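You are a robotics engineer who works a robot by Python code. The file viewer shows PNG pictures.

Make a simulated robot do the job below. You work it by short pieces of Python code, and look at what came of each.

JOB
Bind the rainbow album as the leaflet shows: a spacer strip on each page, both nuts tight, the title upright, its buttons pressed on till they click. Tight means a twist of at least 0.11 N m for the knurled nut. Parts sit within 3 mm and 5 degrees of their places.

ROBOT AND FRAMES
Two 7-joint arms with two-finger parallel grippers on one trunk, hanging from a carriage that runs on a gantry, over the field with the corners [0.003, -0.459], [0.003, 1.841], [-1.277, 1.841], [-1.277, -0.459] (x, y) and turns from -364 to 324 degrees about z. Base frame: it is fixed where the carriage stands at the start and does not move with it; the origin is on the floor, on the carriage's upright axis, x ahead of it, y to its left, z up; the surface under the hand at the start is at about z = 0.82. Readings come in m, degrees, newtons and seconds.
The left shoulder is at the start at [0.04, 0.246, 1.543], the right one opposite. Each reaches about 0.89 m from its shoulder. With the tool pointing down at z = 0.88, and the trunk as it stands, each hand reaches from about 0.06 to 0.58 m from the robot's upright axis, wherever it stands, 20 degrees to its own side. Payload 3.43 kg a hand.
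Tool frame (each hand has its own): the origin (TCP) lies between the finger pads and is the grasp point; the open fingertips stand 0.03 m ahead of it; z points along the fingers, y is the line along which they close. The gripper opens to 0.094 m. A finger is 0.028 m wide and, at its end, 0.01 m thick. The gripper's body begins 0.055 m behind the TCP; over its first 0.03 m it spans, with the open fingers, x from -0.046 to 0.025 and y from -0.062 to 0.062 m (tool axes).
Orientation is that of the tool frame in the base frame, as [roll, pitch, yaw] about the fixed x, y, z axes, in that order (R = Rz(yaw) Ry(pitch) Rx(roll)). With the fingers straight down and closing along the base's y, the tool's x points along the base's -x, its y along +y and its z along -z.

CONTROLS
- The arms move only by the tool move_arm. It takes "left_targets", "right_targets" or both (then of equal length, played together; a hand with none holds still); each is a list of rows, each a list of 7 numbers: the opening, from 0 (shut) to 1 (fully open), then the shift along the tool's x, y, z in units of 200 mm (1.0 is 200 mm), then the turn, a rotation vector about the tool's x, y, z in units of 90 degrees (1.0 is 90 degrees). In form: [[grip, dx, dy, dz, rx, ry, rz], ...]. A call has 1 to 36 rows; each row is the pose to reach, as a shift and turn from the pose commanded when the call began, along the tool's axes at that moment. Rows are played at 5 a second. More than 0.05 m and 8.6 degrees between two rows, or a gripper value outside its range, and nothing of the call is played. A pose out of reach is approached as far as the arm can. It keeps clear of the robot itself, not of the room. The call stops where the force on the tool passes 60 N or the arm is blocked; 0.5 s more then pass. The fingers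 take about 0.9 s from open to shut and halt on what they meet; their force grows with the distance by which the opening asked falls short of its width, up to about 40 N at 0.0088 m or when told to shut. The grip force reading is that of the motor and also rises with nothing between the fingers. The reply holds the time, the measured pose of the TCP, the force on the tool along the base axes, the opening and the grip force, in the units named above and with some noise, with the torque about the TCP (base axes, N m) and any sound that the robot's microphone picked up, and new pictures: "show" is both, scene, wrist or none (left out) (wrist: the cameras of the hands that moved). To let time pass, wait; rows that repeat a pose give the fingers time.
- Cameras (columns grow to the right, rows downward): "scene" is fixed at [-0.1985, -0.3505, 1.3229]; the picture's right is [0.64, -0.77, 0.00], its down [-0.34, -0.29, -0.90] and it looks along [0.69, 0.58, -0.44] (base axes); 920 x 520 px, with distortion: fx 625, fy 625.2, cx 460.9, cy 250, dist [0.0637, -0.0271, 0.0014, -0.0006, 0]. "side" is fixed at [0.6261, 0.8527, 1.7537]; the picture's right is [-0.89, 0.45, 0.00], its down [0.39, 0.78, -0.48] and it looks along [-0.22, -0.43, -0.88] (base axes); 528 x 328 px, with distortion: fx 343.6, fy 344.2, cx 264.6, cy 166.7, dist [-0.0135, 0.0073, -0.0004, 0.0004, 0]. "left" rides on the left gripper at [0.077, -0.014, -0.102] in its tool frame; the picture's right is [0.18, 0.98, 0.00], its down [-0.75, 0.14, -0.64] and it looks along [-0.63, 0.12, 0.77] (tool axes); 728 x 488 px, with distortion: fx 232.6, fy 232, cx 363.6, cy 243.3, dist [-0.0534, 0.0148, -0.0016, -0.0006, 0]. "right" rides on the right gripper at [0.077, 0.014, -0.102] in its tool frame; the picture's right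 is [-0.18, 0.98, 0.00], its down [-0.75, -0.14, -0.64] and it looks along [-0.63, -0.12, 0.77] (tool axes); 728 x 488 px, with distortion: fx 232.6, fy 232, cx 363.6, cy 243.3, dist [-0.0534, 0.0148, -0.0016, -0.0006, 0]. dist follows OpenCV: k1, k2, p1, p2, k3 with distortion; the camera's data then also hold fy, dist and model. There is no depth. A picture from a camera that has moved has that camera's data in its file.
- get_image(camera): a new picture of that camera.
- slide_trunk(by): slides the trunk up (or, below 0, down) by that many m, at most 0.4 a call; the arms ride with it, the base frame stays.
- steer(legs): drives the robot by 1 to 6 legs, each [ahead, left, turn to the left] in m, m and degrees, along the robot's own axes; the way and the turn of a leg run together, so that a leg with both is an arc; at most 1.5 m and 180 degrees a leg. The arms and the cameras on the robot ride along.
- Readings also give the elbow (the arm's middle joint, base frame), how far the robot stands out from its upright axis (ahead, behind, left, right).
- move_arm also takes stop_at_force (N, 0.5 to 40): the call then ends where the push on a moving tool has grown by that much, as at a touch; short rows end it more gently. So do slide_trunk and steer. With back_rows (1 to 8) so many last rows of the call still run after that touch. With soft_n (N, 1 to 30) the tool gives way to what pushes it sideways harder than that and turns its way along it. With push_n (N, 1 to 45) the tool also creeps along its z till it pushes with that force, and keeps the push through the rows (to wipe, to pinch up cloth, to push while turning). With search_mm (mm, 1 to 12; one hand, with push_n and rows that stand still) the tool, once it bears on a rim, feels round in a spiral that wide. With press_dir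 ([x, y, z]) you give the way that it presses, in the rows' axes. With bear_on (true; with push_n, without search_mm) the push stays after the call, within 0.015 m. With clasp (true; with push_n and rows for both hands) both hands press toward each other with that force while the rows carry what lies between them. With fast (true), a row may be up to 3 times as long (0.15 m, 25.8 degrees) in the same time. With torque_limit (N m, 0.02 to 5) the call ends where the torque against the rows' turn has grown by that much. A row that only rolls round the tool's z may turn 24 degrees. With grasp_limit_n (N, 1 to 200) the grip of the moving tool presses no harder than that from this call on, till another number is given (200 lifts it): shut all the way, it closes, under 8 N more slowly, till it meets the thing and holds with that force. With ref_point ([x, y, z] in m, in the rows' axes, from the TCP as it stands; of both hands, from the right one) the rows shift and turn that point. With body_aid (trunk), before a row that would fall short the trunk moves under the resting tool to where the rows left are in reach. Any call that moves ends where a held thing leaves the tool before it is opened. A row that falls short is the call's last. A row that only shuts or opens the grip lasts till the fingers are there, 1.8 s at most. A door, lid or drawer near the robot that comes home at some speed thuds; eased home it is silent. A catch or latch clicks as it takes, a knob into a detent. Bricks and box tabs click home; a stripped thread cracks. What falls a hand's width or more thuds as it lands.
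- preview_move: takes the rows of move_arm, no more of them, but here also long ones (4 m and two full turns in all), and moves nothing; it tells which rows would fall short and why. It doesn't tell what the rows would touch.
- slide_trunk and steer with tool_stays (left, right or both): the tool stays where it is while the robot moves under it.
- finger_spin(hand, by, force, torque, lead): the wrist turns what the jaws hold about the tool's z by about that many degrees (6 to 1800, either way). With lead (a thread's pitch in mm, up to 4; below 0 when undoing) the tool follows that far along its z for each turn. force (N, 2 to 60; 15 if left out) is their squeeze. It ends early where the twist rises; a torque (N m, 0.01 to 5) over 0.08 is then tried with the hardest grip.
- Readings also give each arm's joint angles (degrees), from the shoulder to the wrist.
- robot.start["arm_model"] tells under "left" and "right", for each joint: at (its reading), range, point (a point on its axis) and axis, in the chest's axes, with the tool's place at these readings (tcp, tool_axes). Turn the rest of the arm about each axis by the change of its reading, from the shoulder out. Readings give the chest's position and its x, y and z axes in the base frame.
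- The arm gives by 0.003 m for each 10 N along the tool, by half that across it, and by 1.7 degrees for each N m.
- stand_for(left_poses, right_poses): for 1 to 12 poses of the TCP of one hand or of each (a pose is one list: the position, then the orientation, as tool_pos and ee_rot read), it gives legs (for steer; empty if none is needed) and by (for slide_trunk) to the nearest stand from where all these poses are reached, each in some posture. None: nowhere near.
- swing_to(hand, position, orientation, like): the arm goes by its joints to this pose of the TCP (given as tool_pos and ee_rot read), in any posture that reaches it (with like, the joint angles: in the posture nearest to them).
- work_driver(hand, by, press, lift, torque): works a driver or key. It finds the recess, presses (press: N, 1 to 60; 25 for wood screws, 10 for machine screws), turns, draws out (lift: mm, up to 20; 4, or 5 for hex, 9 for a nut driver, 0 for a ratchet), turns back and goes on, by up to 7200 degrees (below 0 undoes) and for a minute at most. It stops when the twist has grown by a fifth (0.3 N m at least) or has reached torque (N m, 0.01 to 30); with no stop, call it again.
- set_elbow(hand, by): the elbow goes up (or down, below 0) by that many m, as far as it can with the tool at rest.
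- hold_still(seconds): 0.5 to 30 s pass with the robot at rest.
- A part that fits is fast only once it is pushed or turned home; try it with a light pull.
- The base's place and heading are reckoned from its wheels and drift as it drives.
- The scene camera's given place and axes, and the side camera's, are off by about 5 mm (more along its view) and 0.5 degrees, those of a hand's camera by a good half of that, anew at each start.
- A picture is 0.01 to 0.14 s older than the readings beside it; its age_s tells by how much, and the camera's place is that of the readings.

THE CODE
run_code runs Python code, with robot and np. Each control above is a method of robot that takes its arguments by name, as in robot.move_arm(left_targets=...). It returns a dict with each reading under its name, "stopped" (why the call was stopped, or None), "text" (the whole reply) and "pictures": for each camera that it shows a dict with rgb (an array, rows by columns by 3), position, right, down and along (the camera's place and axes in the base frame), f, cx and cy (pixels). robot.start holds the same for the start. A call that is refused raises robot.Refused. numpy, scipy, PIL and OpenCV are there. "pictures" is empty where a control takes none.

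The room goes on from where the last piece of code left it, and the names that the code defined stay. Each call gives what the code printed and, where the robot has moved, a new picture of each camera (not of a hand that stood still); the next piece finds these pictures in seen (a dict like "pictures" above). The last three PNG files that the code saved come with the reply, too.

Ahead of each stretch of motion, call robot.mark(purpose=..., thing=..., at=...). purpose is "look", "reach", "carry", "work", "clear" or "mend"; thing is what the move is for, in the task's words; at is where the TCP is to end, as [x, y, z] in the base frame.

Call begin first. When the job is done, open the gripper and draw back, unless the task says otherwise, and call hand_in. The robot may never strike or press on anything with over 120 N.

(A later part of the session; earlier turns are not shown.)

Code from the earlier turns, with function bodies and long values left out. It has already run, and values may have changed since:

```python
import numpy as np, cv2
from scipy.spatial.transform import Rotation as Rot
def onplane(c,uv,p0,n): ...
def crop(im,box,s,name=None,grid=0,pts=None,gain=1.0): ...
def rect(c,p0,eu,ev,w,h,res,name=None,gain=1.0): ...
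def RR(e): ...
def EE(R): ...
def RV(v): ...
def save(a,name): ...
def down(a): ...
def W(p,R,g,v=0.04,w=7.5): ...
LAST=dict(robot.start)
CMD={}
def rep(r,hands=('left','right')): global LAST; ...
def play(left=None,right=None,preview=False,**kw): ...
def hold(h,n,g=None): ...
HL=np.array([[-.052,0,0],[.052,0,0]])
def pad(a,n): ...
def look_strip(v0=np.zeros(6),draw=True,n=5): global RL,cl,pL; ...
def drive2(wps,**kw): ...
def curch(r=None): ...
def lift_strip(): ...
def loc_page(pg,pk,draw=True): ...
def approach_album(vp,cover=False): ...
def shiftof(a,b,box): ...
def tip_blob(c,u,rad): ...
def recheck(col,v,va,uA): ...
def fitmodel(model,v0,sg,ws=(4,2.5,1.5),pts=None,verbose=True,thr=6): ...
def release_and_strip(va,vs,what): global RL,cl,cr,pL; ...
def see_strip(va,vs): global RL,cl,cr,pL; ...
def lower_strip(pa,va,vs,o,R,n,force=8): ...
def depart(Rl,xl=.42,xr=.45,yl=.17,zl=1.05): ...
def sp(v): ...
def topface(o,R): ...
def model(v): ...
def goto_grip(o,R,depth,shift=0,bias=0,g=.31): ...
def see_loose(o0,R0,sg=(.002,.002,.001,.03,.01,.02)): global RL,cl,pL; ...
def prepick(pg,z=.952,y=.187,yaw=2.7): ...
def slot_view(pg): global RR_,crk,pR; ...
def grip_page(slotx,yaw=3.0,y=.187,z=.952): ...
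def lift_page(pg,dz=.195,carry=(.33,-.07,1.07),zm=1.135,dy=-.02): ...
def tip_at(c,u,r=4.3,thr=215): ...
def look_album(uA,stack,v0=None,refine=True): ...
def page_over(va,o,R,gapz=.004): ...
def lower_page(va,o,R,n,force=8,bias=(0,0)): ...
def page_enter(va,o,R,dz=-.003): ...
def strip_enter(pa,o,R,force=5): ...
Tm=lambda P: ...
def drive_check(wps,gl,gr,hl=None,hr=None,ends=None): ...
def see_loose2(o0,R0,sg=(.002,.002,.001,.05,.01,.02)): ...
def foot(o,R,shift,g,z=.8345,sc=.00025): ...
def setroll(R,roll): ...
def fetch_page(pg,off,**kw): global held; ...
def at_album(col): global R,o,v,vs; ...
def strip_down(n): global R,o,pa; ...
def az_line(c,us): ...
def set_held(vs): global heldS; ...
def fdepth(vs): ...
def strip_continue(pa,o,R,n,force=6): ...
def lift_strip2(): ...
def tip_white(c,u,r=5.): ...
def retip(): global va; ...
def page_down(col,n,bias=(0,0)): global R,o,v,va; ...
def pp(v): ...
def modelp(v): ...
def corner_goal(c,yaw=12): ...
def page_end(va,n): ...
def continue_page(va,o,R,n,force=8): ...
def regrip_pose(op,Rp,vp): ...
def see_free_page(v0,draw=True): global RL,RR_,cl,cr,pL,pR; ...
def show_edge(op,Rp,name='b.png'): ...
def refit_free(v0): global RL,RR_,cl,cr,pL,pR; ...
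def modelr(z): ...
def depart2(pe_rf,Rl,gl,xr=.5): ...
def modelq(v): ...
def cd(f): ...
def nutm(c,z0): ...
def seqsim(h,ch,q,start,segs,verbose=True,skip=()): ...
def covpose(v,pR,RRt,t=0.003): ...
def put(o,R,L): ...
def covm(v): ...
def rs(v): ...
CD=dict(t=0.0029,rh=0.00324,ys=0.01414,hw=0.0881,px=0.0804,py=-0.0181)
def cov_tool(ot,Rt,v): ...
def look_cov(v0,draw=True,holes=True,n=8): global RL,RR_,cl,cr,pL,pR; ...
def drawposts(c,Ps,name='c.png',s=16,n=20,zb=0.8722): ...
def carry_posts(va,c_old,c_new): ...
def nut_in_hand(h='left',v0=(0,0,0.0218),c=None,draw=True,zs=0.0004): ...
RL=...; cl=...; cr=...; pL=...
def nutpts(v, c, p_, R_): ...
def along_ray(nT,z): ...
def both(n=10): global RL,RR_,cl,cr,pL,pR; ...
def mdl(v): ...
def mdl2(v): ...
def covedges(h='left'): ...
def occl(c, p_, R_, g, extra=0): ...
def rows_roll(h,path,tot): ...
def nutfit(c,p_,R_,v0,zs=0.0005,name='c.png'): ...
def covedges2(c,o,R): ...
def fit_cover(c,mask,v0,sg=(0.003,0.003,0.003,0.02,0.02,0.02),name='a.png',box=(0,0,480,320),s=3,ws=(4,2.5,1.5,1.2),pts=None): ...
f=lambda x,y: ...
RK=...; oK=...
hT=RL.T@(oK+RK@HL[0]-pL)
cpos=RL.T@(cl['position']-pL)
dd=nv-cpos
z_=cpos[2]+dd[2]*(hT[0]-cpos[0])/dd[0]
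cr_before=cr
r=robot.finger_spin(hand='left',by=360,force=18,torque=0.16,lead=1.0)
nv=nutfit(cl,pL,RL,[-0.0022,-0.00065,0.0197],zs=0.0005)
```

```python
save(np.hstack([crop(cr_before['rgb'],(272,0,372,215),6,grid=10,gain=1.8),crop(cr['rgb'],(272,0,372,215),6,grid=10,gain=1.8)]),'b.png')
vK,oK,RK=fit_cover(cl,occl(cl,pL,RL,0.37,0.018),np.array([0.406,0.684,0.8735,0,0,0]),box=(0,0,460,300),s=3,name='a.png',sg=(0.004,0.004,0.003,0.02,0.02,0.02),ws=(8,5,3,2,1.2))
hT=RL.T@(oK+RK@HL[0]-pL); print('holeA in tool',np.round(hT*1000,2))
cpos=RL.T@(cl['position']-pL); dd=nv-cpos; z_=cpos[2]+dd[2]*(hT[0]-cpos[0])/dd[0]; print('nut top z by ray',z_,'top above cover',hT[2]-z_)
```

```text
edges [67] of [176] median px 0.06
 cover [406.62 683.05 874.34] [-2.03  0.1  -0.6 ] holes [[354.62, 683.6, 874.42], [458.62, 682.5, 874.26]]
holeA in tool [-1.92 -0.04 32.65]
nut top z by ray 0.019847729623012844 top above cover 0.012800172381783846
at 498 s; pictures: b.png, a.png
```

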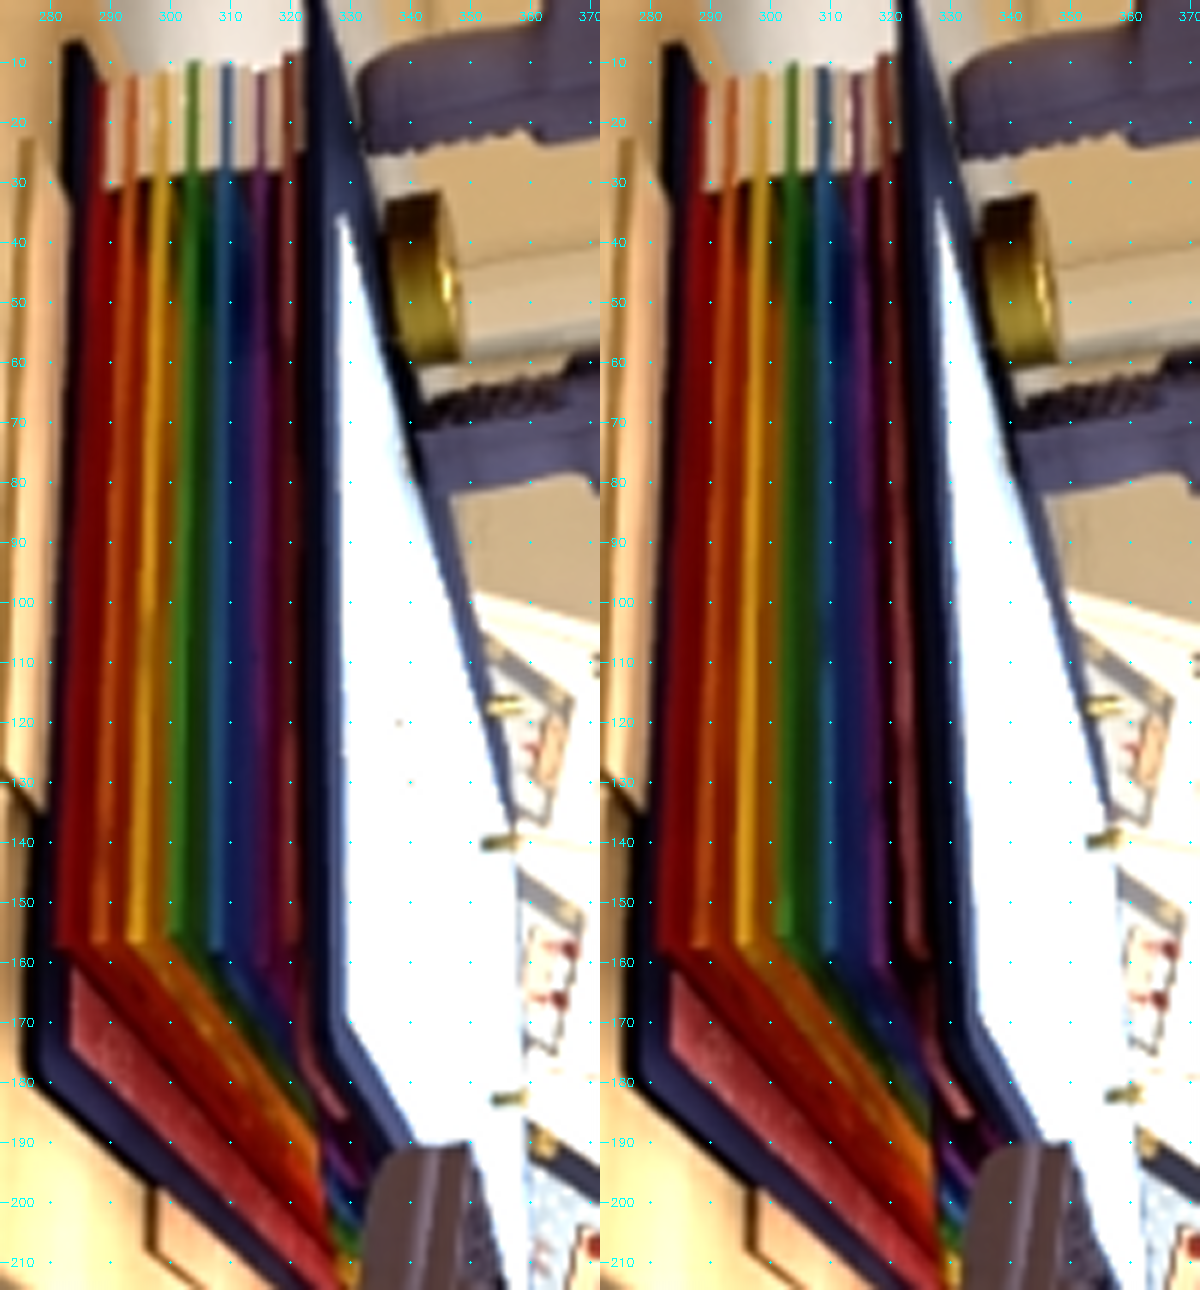

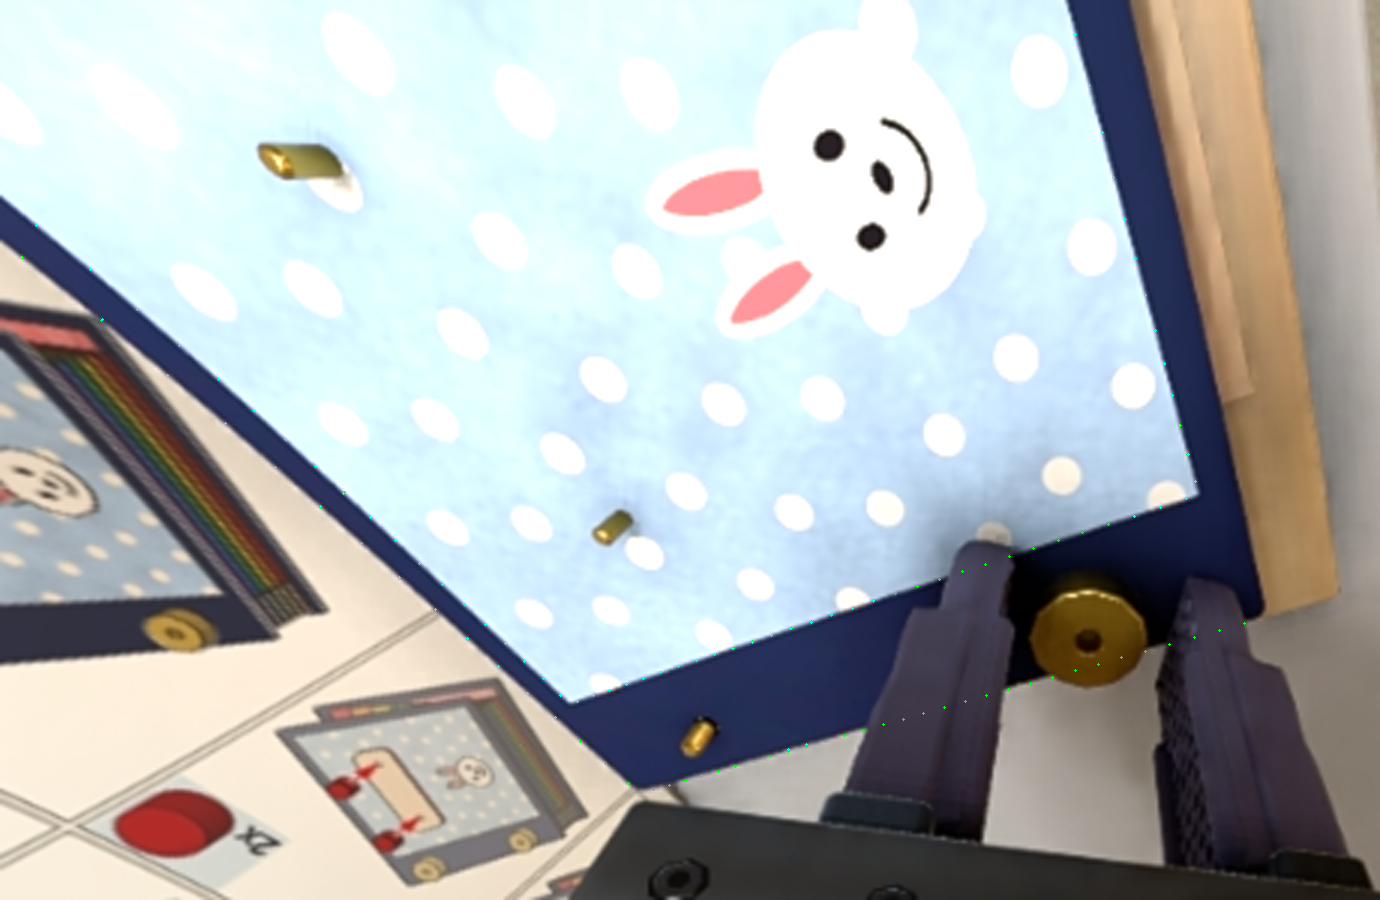

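```python
cr_before=cr
r=robot.finger_spin(hand='left',by=180,force=18,torque=0.15,lead=1.0)
rep(r,('left',)); print(r['text'][:300]); print(r['text'][-300:])
both(10)
print(pL,EE(RL))
save(np.hstack([crop(cr_before['rgb'],(272,0,372,215),6,grid=10,gain=1.8),crop(cr['rgb'],(272,0,372,215),6,grid=10,gain=1.8)]),'b.png')
```

```text
t 513.1 stopped=None base [-0.0002, 0.5764, -0.8] chest z 1.4750
 left pos [352.0, 683.8, 906.4] rot [-179.0, -0.1, -120.5] F [1.0, -0.3, 0.1] M [0.01, 0.02, 0.02] open 0.0347 grip 0.2 q [62, 25, -111, 93, -57, -28, -145] dev [-1.1, -0.8, -3.8] [-1.3, 0.9, 179.5]
  left_mean force: [-0.1, 0.01, -0.08]
  right_mean force: [0.02, -0.01, 0.05]
  fingers rolled: 180.0
  strokes: 2
time_s: 513.1
left_tool_pos: [0.352, 0.6838, 0.9064]
left_ee_rot: [-179.0, -0.1, -120.5]
left_ft_force: [1.0, -0.3, 0.1]
left_mean force: [-0.1, 0.01, -0.08]
left_moment: [0.01, 0.02, 0.02]
left_opening: 0.0347
left_grasp_force: 0.2
left_joint angles: [61.8, 24.9, -110.6, 93.3, -57.1, -27.6, -144.9]
.0622, 0.2173, 1.168]
trunk travel left (down, up): [-0.627, 0.154]
robot x, y, heading: [-0.0002, 0.5764, -0.8]
stands out: [0.445, 0.139, 0.44, 0.436]
chest position: [0.0001, 0.5782, 1.475]
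chest axes: [[0.9999, -0.013, 0.0], [0.013, 0.9999, 0.0], [0.0, 0.0, 1.0]]
fingers rolled: 180.0
strokes: 2
[0.3541 0.6826 0.9067] [-179.0923   -0.0367 -120.5724]
at 513 s; pictures: scene, side, b.png
```

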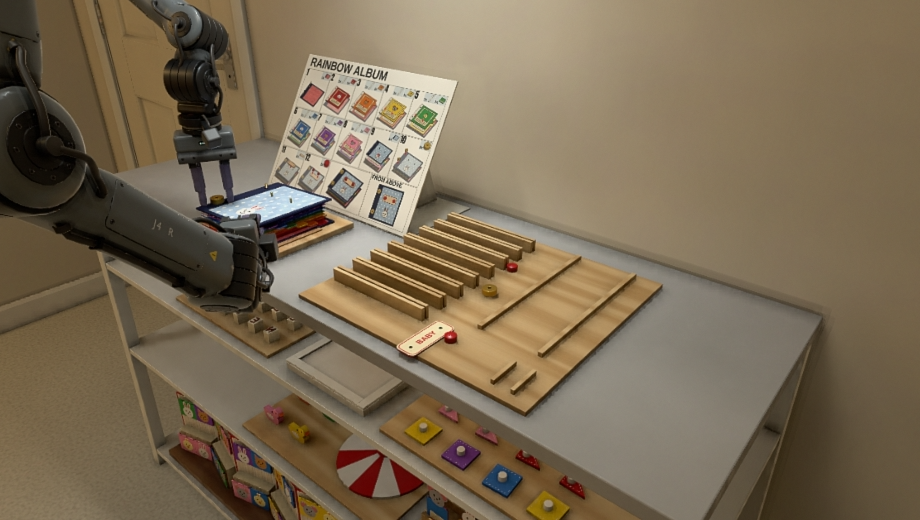

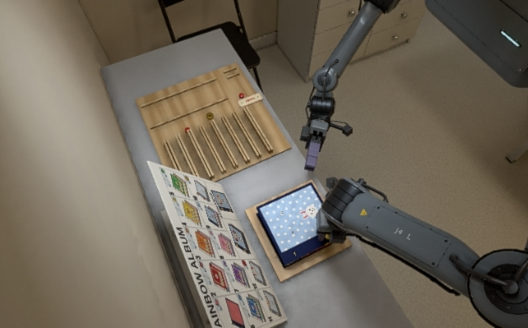

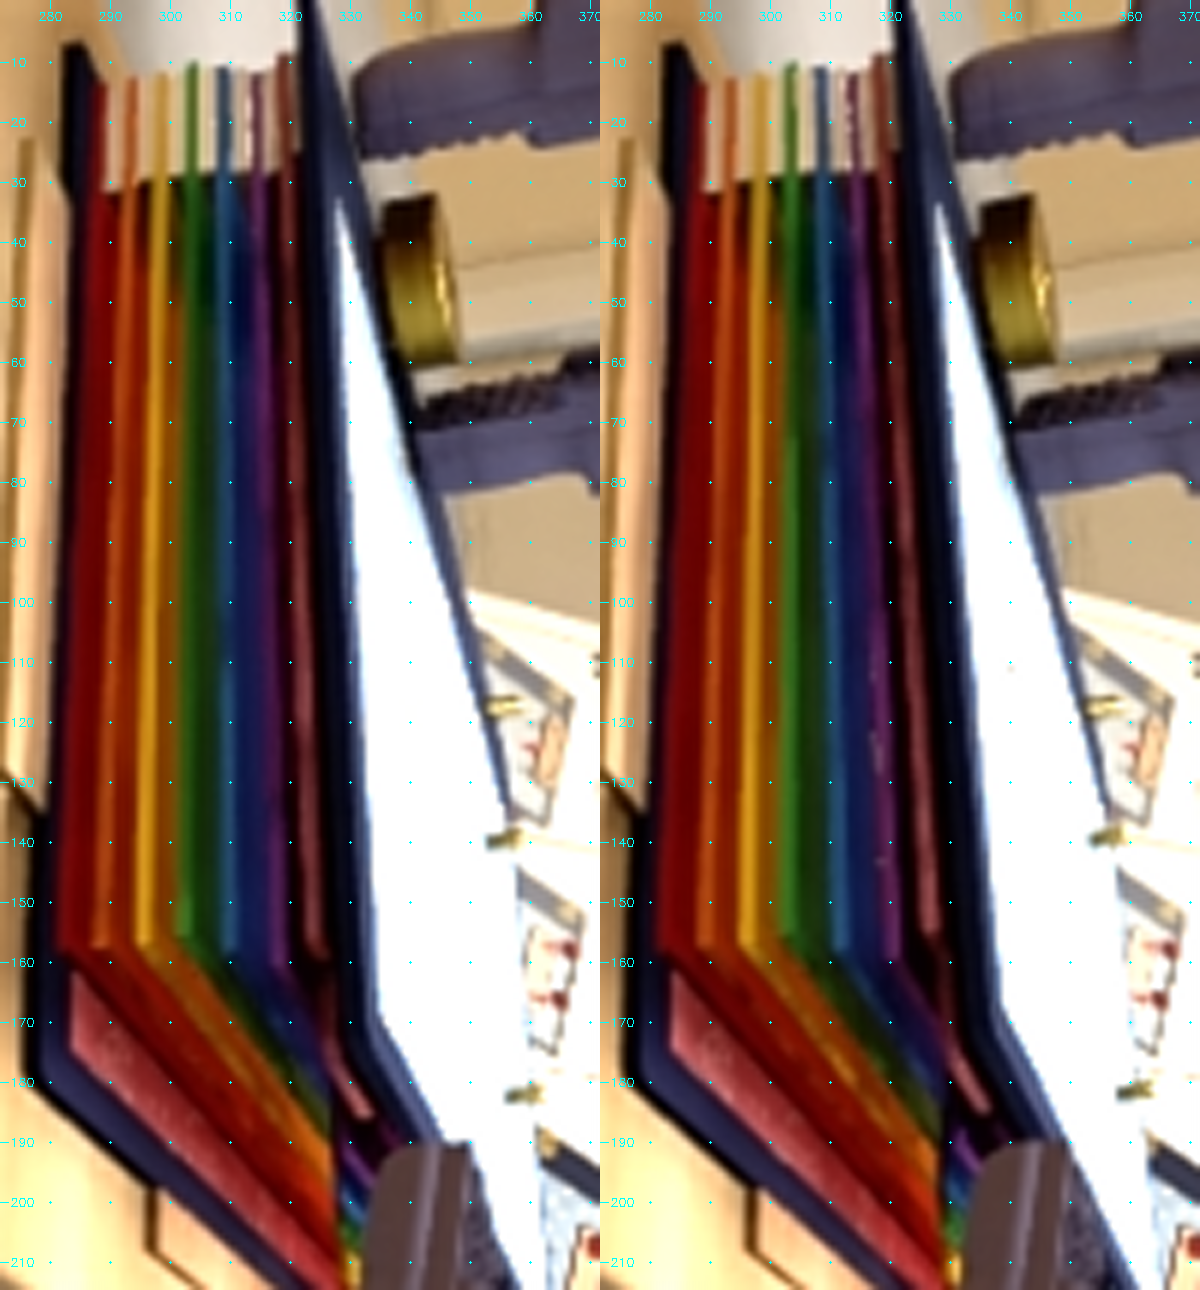

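```python
def layers(c,x,ys,name=None):
    im=rect(c,[x,ys[0],0.882],[0,-1,0],[0,0,-1],ys[0]-ys[1],0.055,0.0001,gain=2.0)
    return im
ims=[rect(c,[0.3245,0.700,0.882],[0,-1,0],[0,0,-1],0.17,0.056,0.000125,gain=2.2) for c in (cr_before,cr)]
for im in ims:
    for k in range(0,56,5):
        cv2.putText(im,'%d'%(882-k),(0,k*8+4),0,0.4,(0,255,255),1); 
        for u in range(30,1360,160): cv2.line(im,(u,k*8),(u+6,k*8),(0,255,255),1)
save(np.vstack(ims),'a.png')
a=onplane(cr,[287.8,20],[0.3245,0,0],[1,0,0])[0]; b=onplane(cr,[319.5,20],[0.3245,0,0],[1,0,0])[0]; print(a,b,(b-a)/6)
vK,oK,RK=fit_cover(cl,occl(cl,pL,RL,0.37,0.018),np.array([0.407,0.684,0.8735,-0.045,0,-0.01]),box=(0,0,460,300),s=3,name='c.png',sg=(0.004,0.004,0.003,0.02,0.02,0.02),ws=(8,5,3,2,1.2))
print('holeA in tool',np.round(RL.T@(oK+RK@HL[0]-pL)*1000,2))
```

```text
[0.3245 0.6926 0.8362] [0.3245 0.685  0.8671] [ 0.     -0.0013  0.0051]
 edges [66] of [176] median px 0.06
 cover [407.35 683.73 873.86] [-3.38  0.1  -0.78] holes [[355.36, 684.44, 873.94], [459.35, 683.01, 873.79]]
holeA in tool [-2.23  0.33 32.8 ]
at 513 s; pictures: a.png, c.png
```

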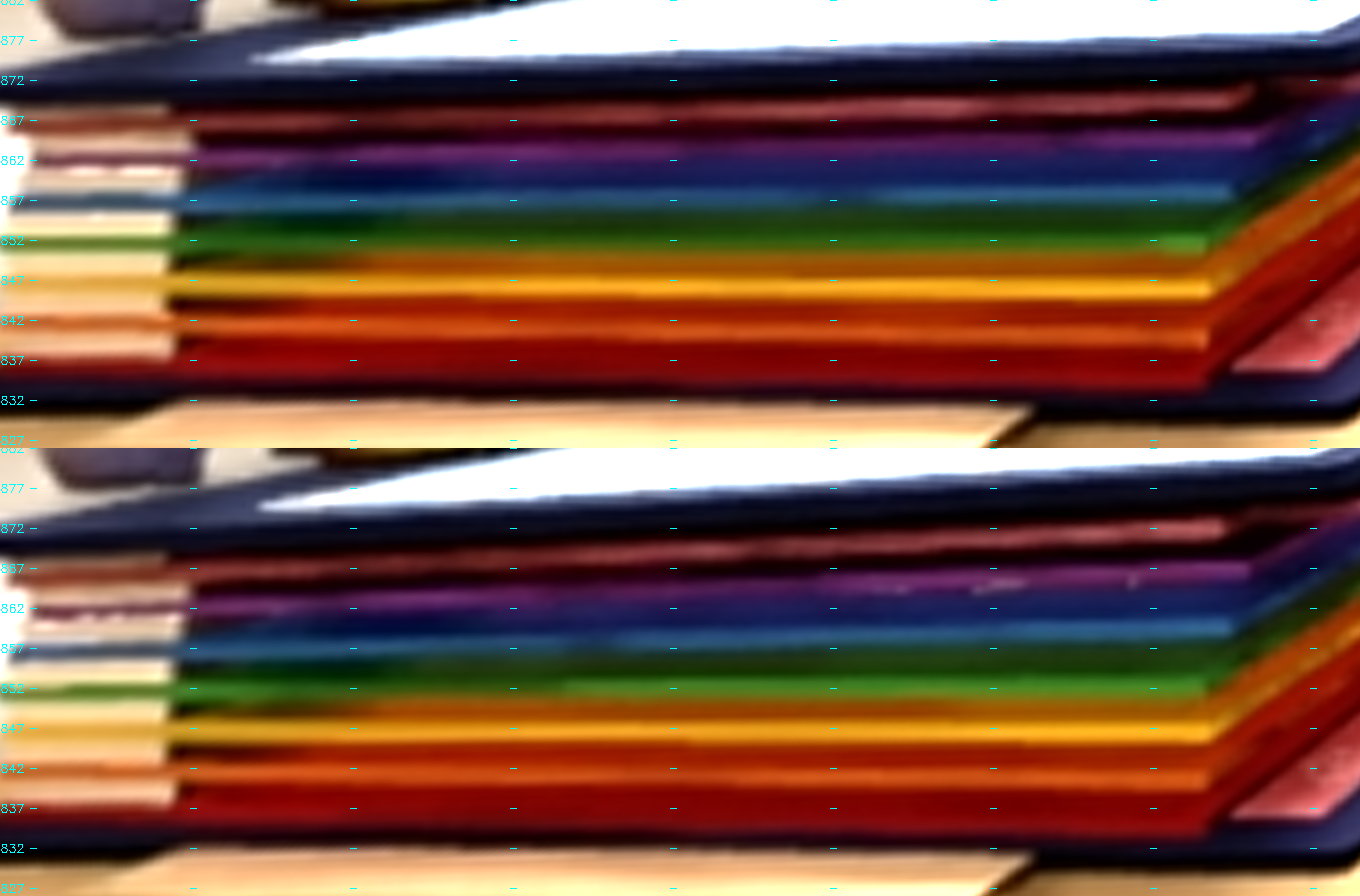

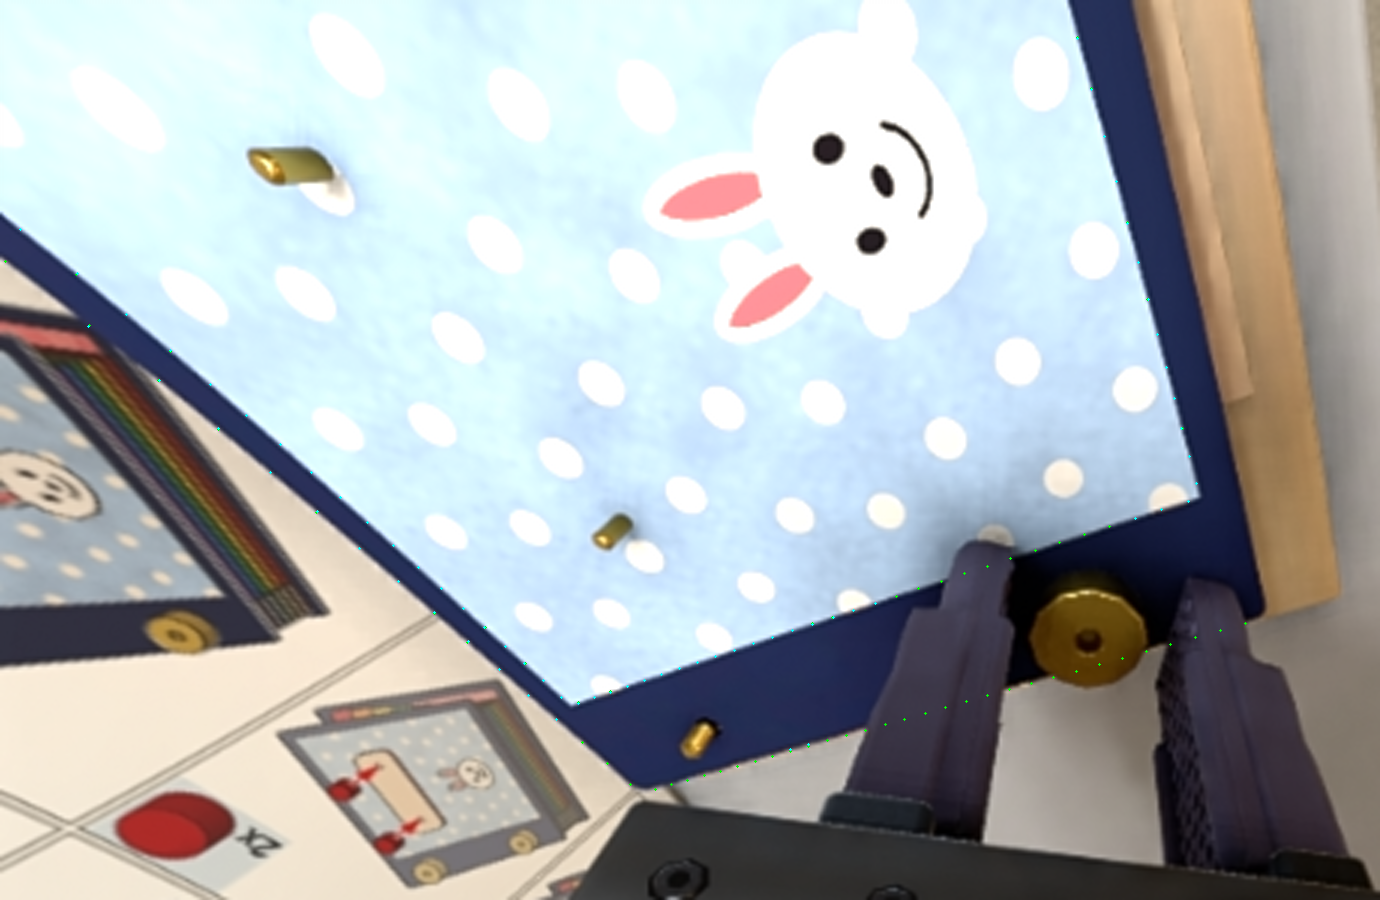

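```python
Rm=Rot.from_matrix(np.array([RL,RR(LAST['left_ee_rot'])])).mean().as_matrix()
CMD['left']=W([0.353,0.683,0.9065],Rm,0.37)
q_=np.array([-0.0002,0,0.025]); c_=CMD['left']['p']+Rm@q_
az0=np.degrees(np.arctan2(Rm[1,0],Rm[0,0]))
pA=c_-np.array([0,0,-0.025])+[0,0,0.0005]
path=[(pA,down(az0+3),0.37)]+[(pA,down(az0+3+22*k),0.37) for k in range(1,7)]
print(play(left=path,preview=True))
r=play(left=path)
r=play(left=hold('left',2,0),grasp_limit_n=20)
both(6); nv=nutfit(cl,pL,RL,[-0.0022,-0.00065,0.0205],zs=0.0005,name=None)
def turn(h,deg,step=6,pitch=0.001,hold_n=2,**kw):
    n=int(np.ceil(abs(deg)/step)); p0=CMD[h]['p']; R0=CMD[h]['R']; g=CMD[h]['g']
    path=[(p0+R0[:,2]*pitch*deg*k/n/360,R0@RV([0,0,deg*k/n]),g) for k in range(1,n+1)]
    return play(**{h:path},**kw)
r=turn('left',30,torque_limit=0.14)
```

```text
every row is in reach
t 515.0 stopped=None base [-0.0003, 0.5764, -0.8] chest z 1.4750
 left pos [352.2, 684.0, 905.5] rot [179.8, 0.1, 14.6] F [0.0, 0.4, -0.5] M [-0.01, -0.04, 0.01] open 0.0347 grip 0.1 q [42, 28, -82, 90, -71, -41, -23] dev [-1.2, 1.1, -1.5] [-0.2, 0.0, 0.1]
  left joints allow a turn about the tool's z of: [180.0, -210.0]
t 516.5 stopped=None base [-0.0003, 0.5764, -0.8] chest z 1.4750
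 left pos [352.4, 683.2, 905.9] rot [179.8, 0.1, 14.7] F [0.3, -0.4, 0.7] M [-0.05, -0.05, -0.01] open 0.0215 grip 19.3 q [42, 28, -82, 90, -71, -41, -22] dev [-1.0, 0.3, -1.1] [-0.2, 0.0, 0.2]
  left_mean force: [-0.13, 0.11, 0.06]
  right_mean force: [-0.04, 0.19, 0.0]
  left joints allow a turn about the tool's z of: [180.0, -210.0]
 edges [31] of [38] median px 0.20
 nut top centre in tool [-2.87 -0.6  21.06]
t 519.0 stopped=None base [-0.0002, 0.5764, -0.8] chest z 1.4750
 left pos [352.3, 683.0, 905.8] rot [179.9, -0.1, -15.4] F [2.3, 1.7, 0.1] M [0.1, 0.0, 0.09] open 0.0215 grip 19.2 q [47, 28, -88, 91, -69, -38, -50] dev [-1.1, 0.1, -1.1] [-0.1, -0.1, 0.1]
  left joints allow a turn about the tool's z of: [150.0, -240.0]
at 519 s; pictures: scene, left, side
```

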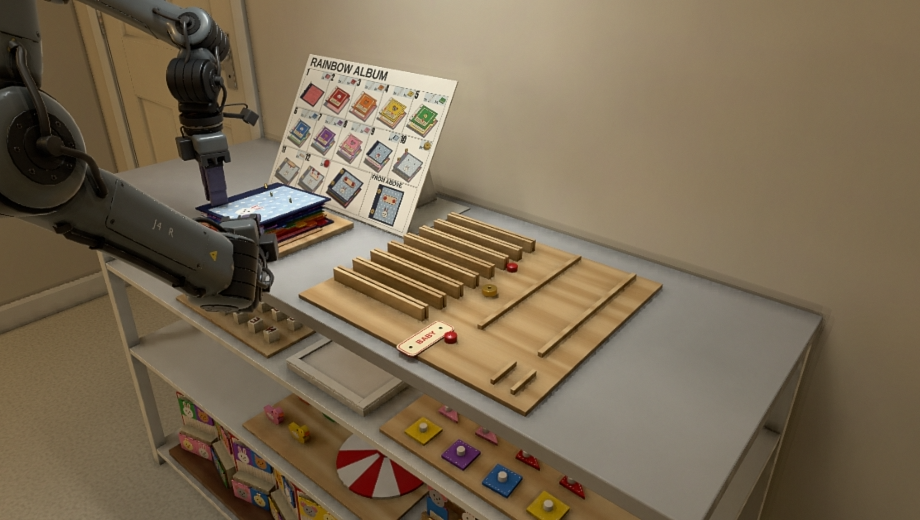

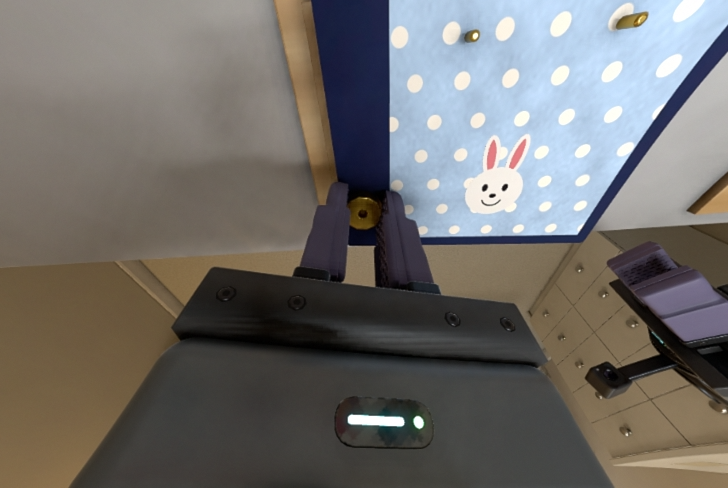

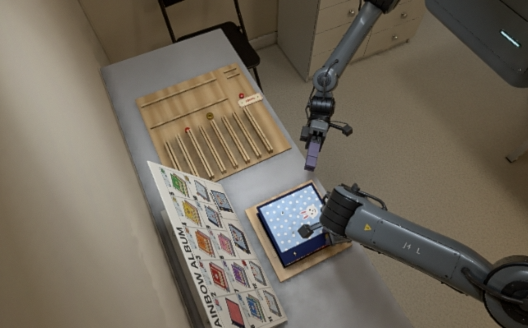

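```python
r=robot.hold_still(seconds=0.5); print(r['left_moment'],r['left_mean force'])
m0=r['left_moment'][2]
r=turn('left',12,step=3,torque_limit=0.07)
r=robot.hold_still(seconds=0.5); print(r['left_moment'],r['left_mean force'])
both(8)
save(np.hstack([crop(cr_before['rgb'],(272,0,372,215),6,grid=10,gain=1.8),crop(cr['rgb'],(272,0,372,215),6,grid=10,gain=1.8)]),'b.png')
```

```text
[-0.05, -0.01, 0.08] [1.97, 1.4, -0.04]
t 521.2 stopped=None base [-0.0003, 0.5764, -0.8] chest z 1.4750
 left pos [352.5, 683.2, 905.8] rot [179.9, -0.2, -27.0] F [1.2, 0.7, -0.3] M [-0.04, 0.01, 0.12] open 0.0215 grip 19.0 q [48, 28, -90, 91, -68, -36, -60] dev [-0.9, 0.3, -1.1] [-0.2, -0.1, 0.5]
  left joints allow a turn about the tool's z of: [140.0, -250.0]
[-0.06, -0.02, 0.06] [0.64, 0.09, 0.34]
at 522 s; pictures: scene, left, side, b.png
```

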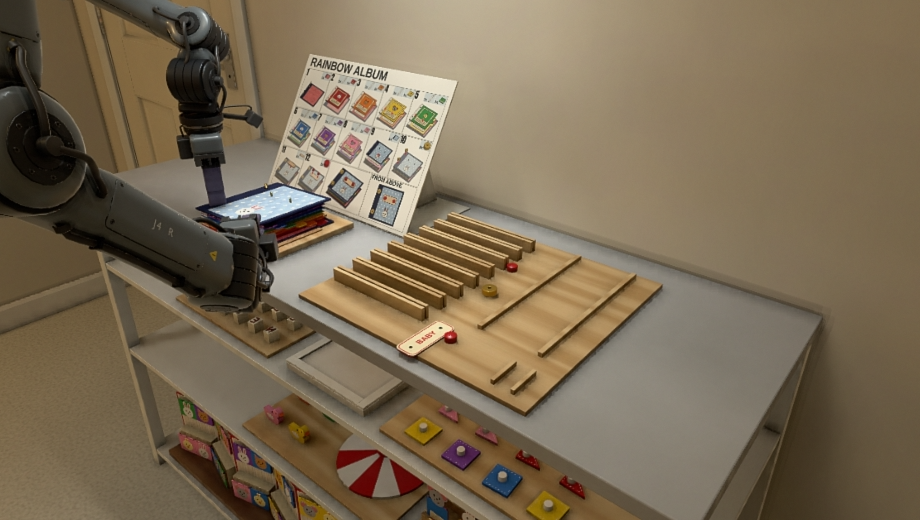

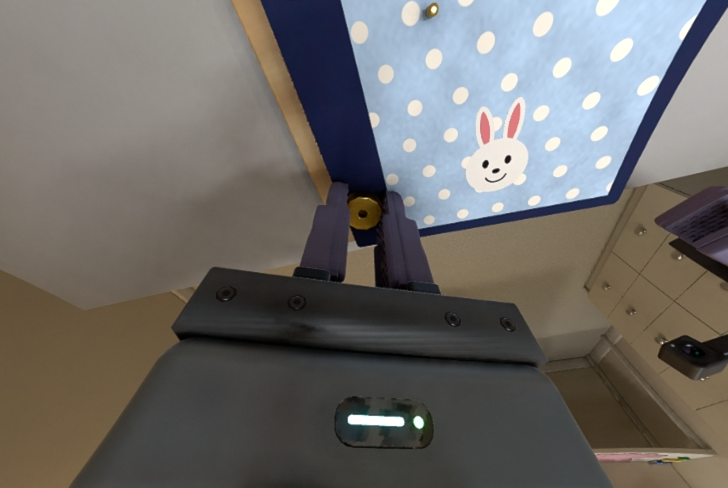

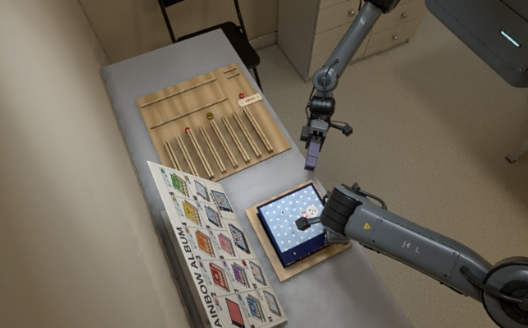

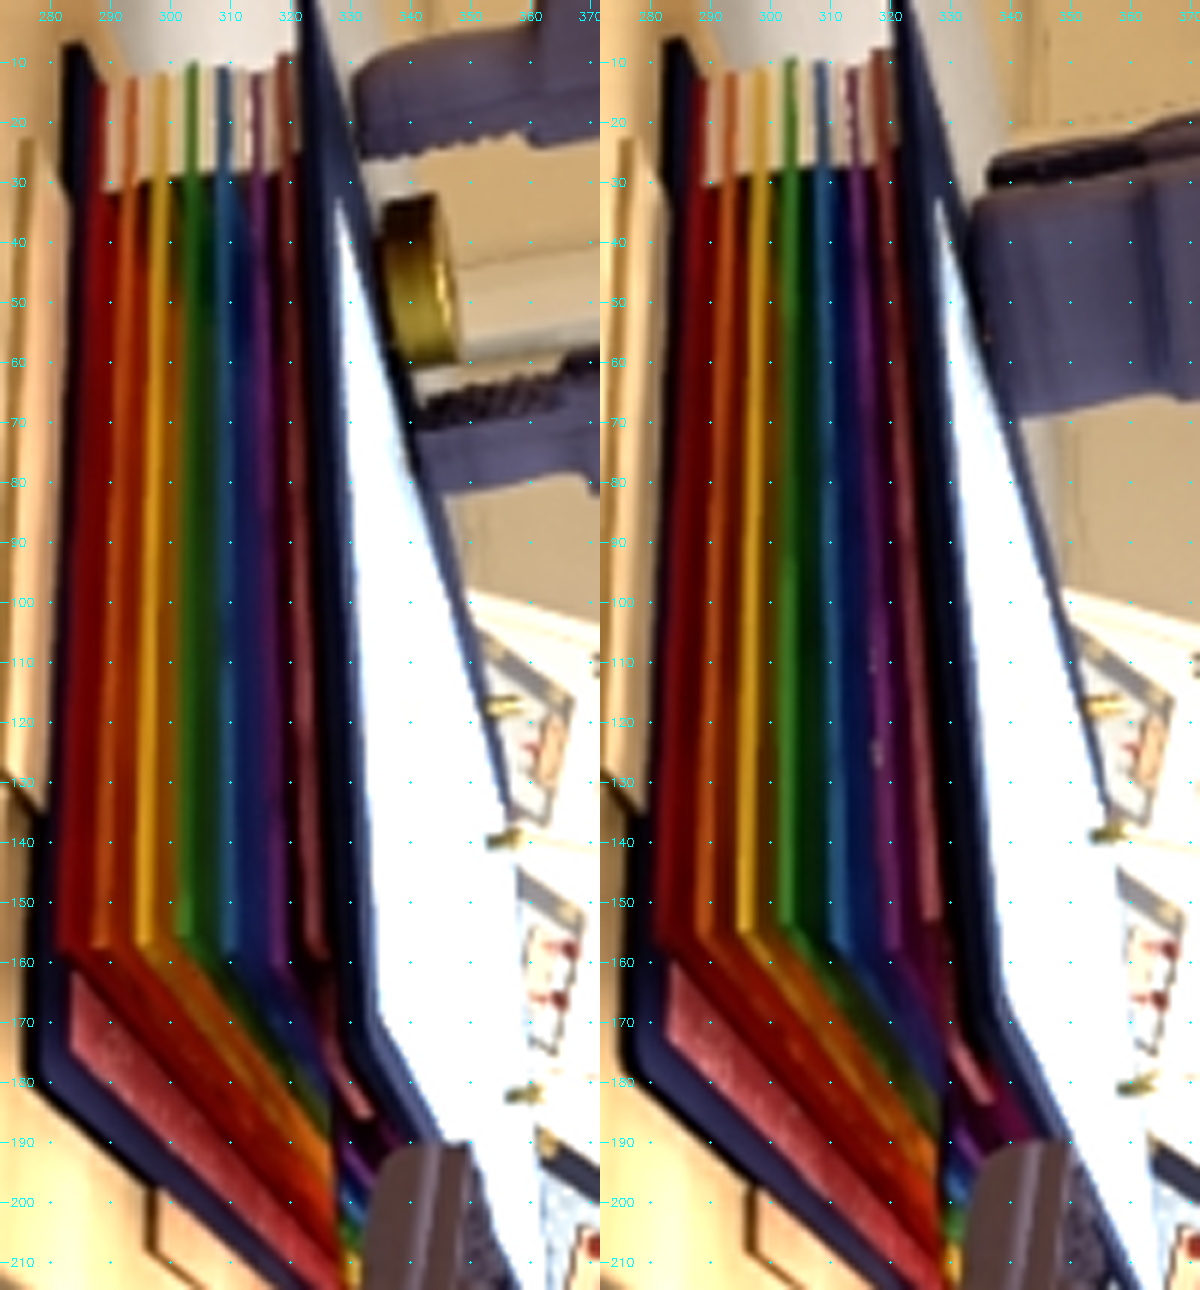

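```python
cr_before=cr
r=turn('left',30,step=4,torque_limit=0.10)
r=robot.hold_still(seconds=0.5); print(r['left_moment'],r['left_mean force'],r['left_ee_rot'])
both(8)
save(np.hstack([crop(cr_before['rgb'],(272,0,372,215),6,grid=10,gain=1.8),crop(cr['rgb'],(272,0,372,215),6,grid=10,gain=1.8)]),'b.png')
```

```text
t 524.3 stopped=None base [-0.0002, 0.5764, -0.8] chest z 1.4750
 left pos [352.4, 683.1, 905.7] rot [179.9, 0.0, -57.4] F [1.5, 2.0, -0.3] M [0.01, 0.02, 0.11] open 0.0215 grip 19.4 q [52, 27, -96, 91, -65, -33, -88] dev [-1.0, 0.2, -1.1] [-0.1, 0.1, 0.1]
  left joints allow a turn about the tool's z of: [110.0, -280.0]
[-0.03, -0.03, 0.07] [1.54, 1.74, 0.27] [179.9, -0.1, -57.4]
at 525 s; pictures: scene, left, side, b.png
```

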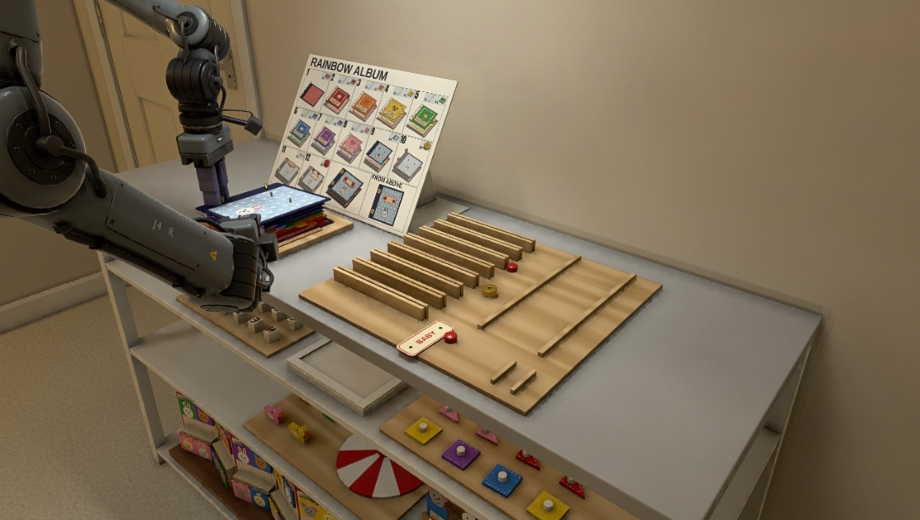

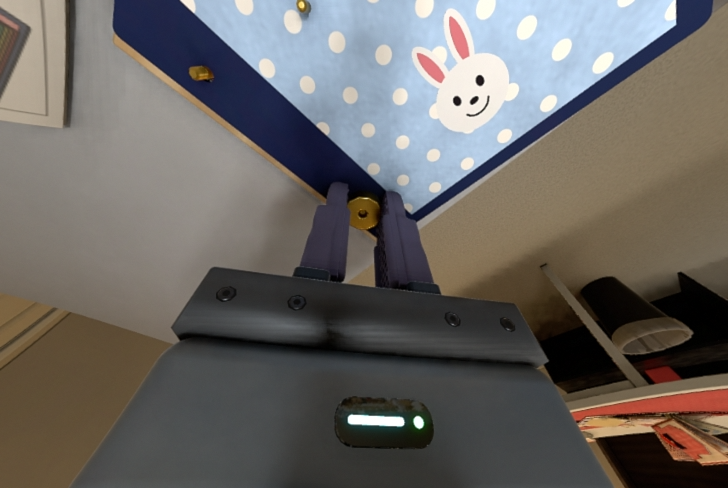

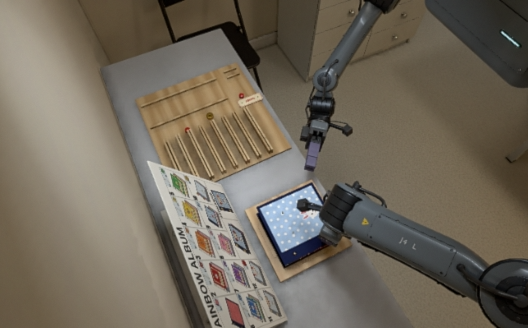

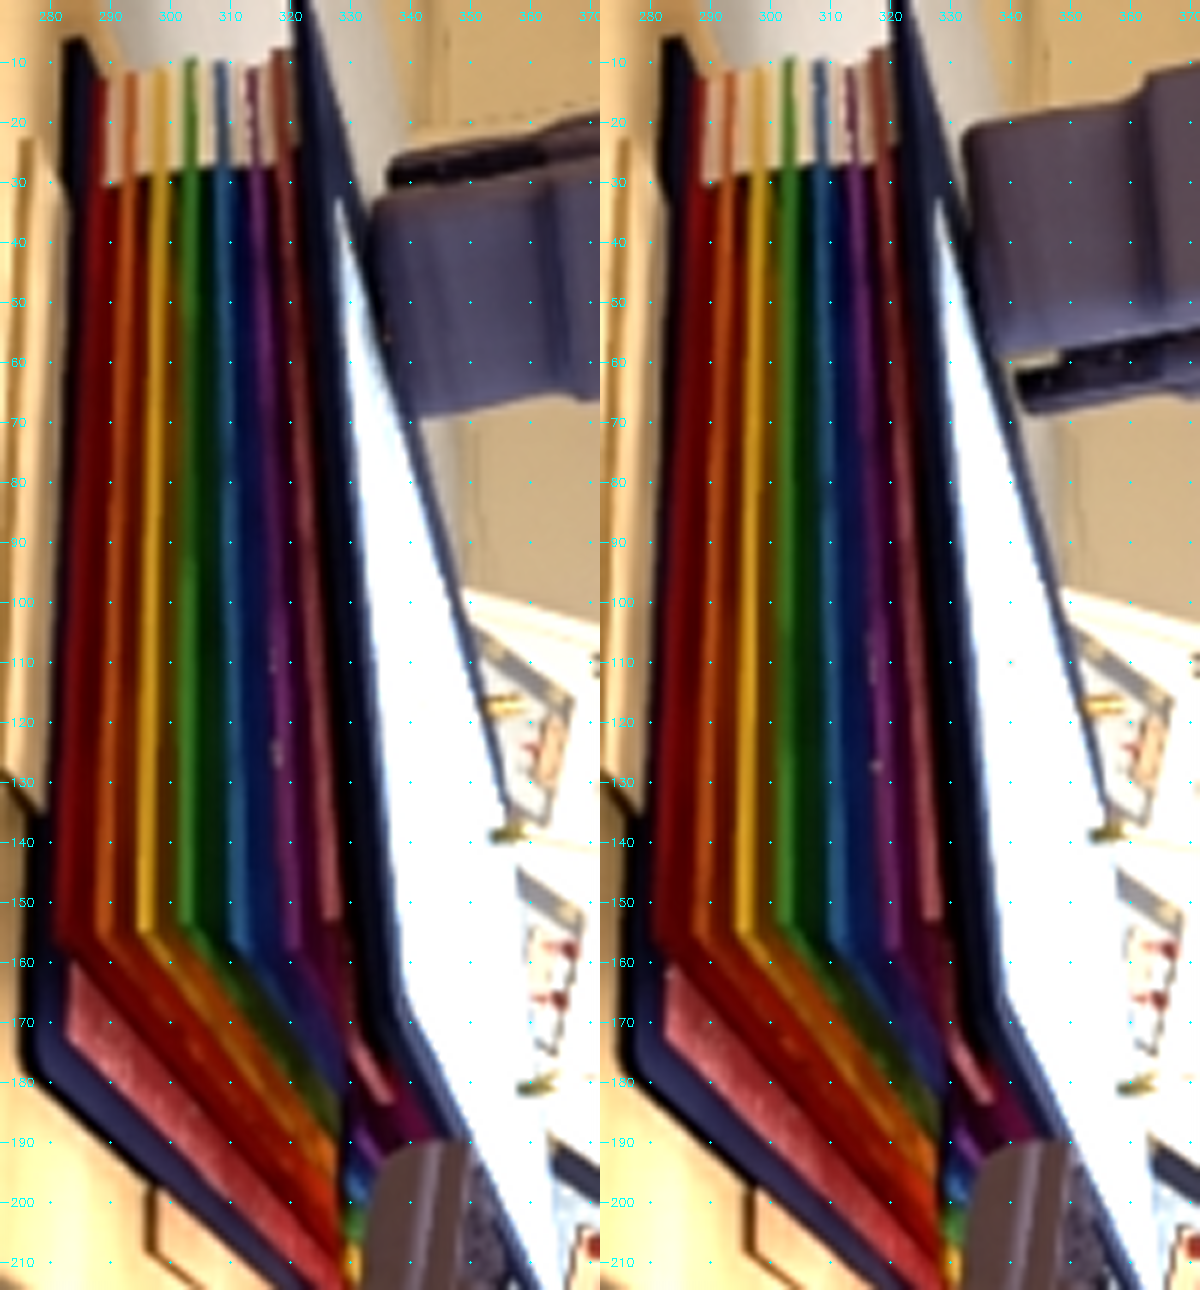

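```python
def sh(a,b,box):
    x0,y0,x1,y1=box; A=a['rgb'][y0:y1,x0:x1].mean(2).astype(np.float32); B=b['rgb'][y0:y1,x0:x1].mean(2).astype(np.float32)
    Wm=np.eye(2,3,dtype=np.float32)
    try: _,Wm=cv2.findTransformECC(A,B,Wm,cv2.MOTION_TRANSLATION,(3,100,1e-6),None,1)
    except Exception as e: return None
    return np.round(Wm[:,2],2)
for nm,box in dict(board=(240,170,275,225),backc=(274,160,292,190),free=(330,150,346,185),spine=(312,4,326,32),low=(282,4,300,34),leaf=(385,130,440,180)).items(): print(nm,sh(cr_before,cr,box))
save(np.hstack([crop(seen['left']['rgb'],(338,188,388,238),14,gain=2),crop(cl['rgb'],(338,188,388,238),14,gain=2)]),'c.png')
```

```text
board [-0.45  0.1 ]
backc [-0.27  0.03]
free [ 0.12 -0.21]
spine [-0.22 -0.1 ]
low [-0.29 -0.14]
leaf [-0.06  0.01]
at 525 s; pictures: c.png
```

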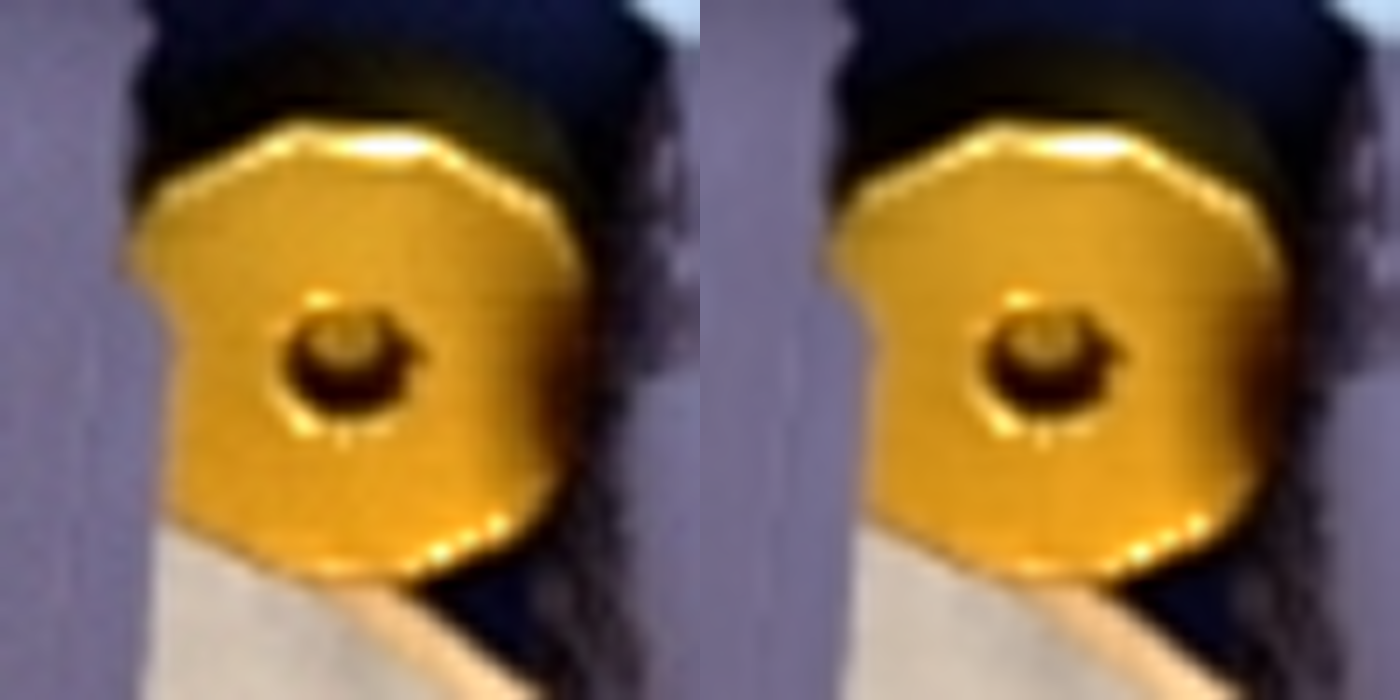

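```python
cr_before=cr
r=turn('left',45,step=5,torque_limit=0.10)
r=robot.hold_still(seconds=0.5); print(r['left_moment'],r['left_mean force'],r['left_ee_rot'])
both(8)
BX=dict(board=(240,170,275,225),backc=(274,160,292,190),free=(330,150,346,185),spine=(312,4,326,32),low=(282,4,300,34),leaf=(385,130,440,180))
for nm,box in BX.items(): print(nm,sh(cr_before,cr,box))
vK,oK,RK=fit_cover(cl,occl(cl,pL,RL,0.23,0.018),np.array([0.406,0.684,0.873,-0.06,0,-0.02]),box=(100,0,600,300),s=3,name='c.png',sg=(0.004,0.004,0.003,0.02,0.02,0.02),ws=(8,5,3,2,1.2))
save(np.hstack([crop(cr_before['rgb'],(272,0,372,215),6,grid=10,gain=1.8),crop(cr['rgb'],(272,0,372,215),6,grid=10,gain=1.8)]),'b.png')
```

```text
t 527.7 stopped=stopped in row 9 (left hand): the torque grew by the amount asked; the commanded pose is now the measured one base [-0.0002, 0.5764, -0.8] chest z 1.4750
 left pos [352.3, 682.8, 905.7] rot [180.0, -0.2, -92.3] F [0.2, 1.0, 0.8] M [0.08, 0.06, 0.01] open 0.0215 grip 19.3 q [58, 26, -104, 92, -61, -30, -120] dev [-1.1, -0.1, -1.0] [-0.2, 0.0, 10.2]
  left joints allow a turn about the tool's z of: [70.0, -320.0]
  stopped in row 9 (left hand): the torque grew by the amount asked; the commanded pose is now the measured one
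[-0.06, -0.11, 0.0] [0.24, 0.16, 0.45] [180.0, -0.2, -92.2]
board [ 0.33 -0.36]
backc [0.56 0.19]
free [ 0.29 -0.67]
spine [0.26 0.42]
low [0.34 0.43]
leaf [ 0.1  -0.06]
 edges [71] of [176] median px 0.14
 cover [404.83 686.7  871.4 ] [-4.28 -0.28 -1.05] holes [[352.84, 687.64, 871.1], [456.82, 685.76, 871.69]]
at 528 s; pictures: scene, left, side, c.png, b.png
```

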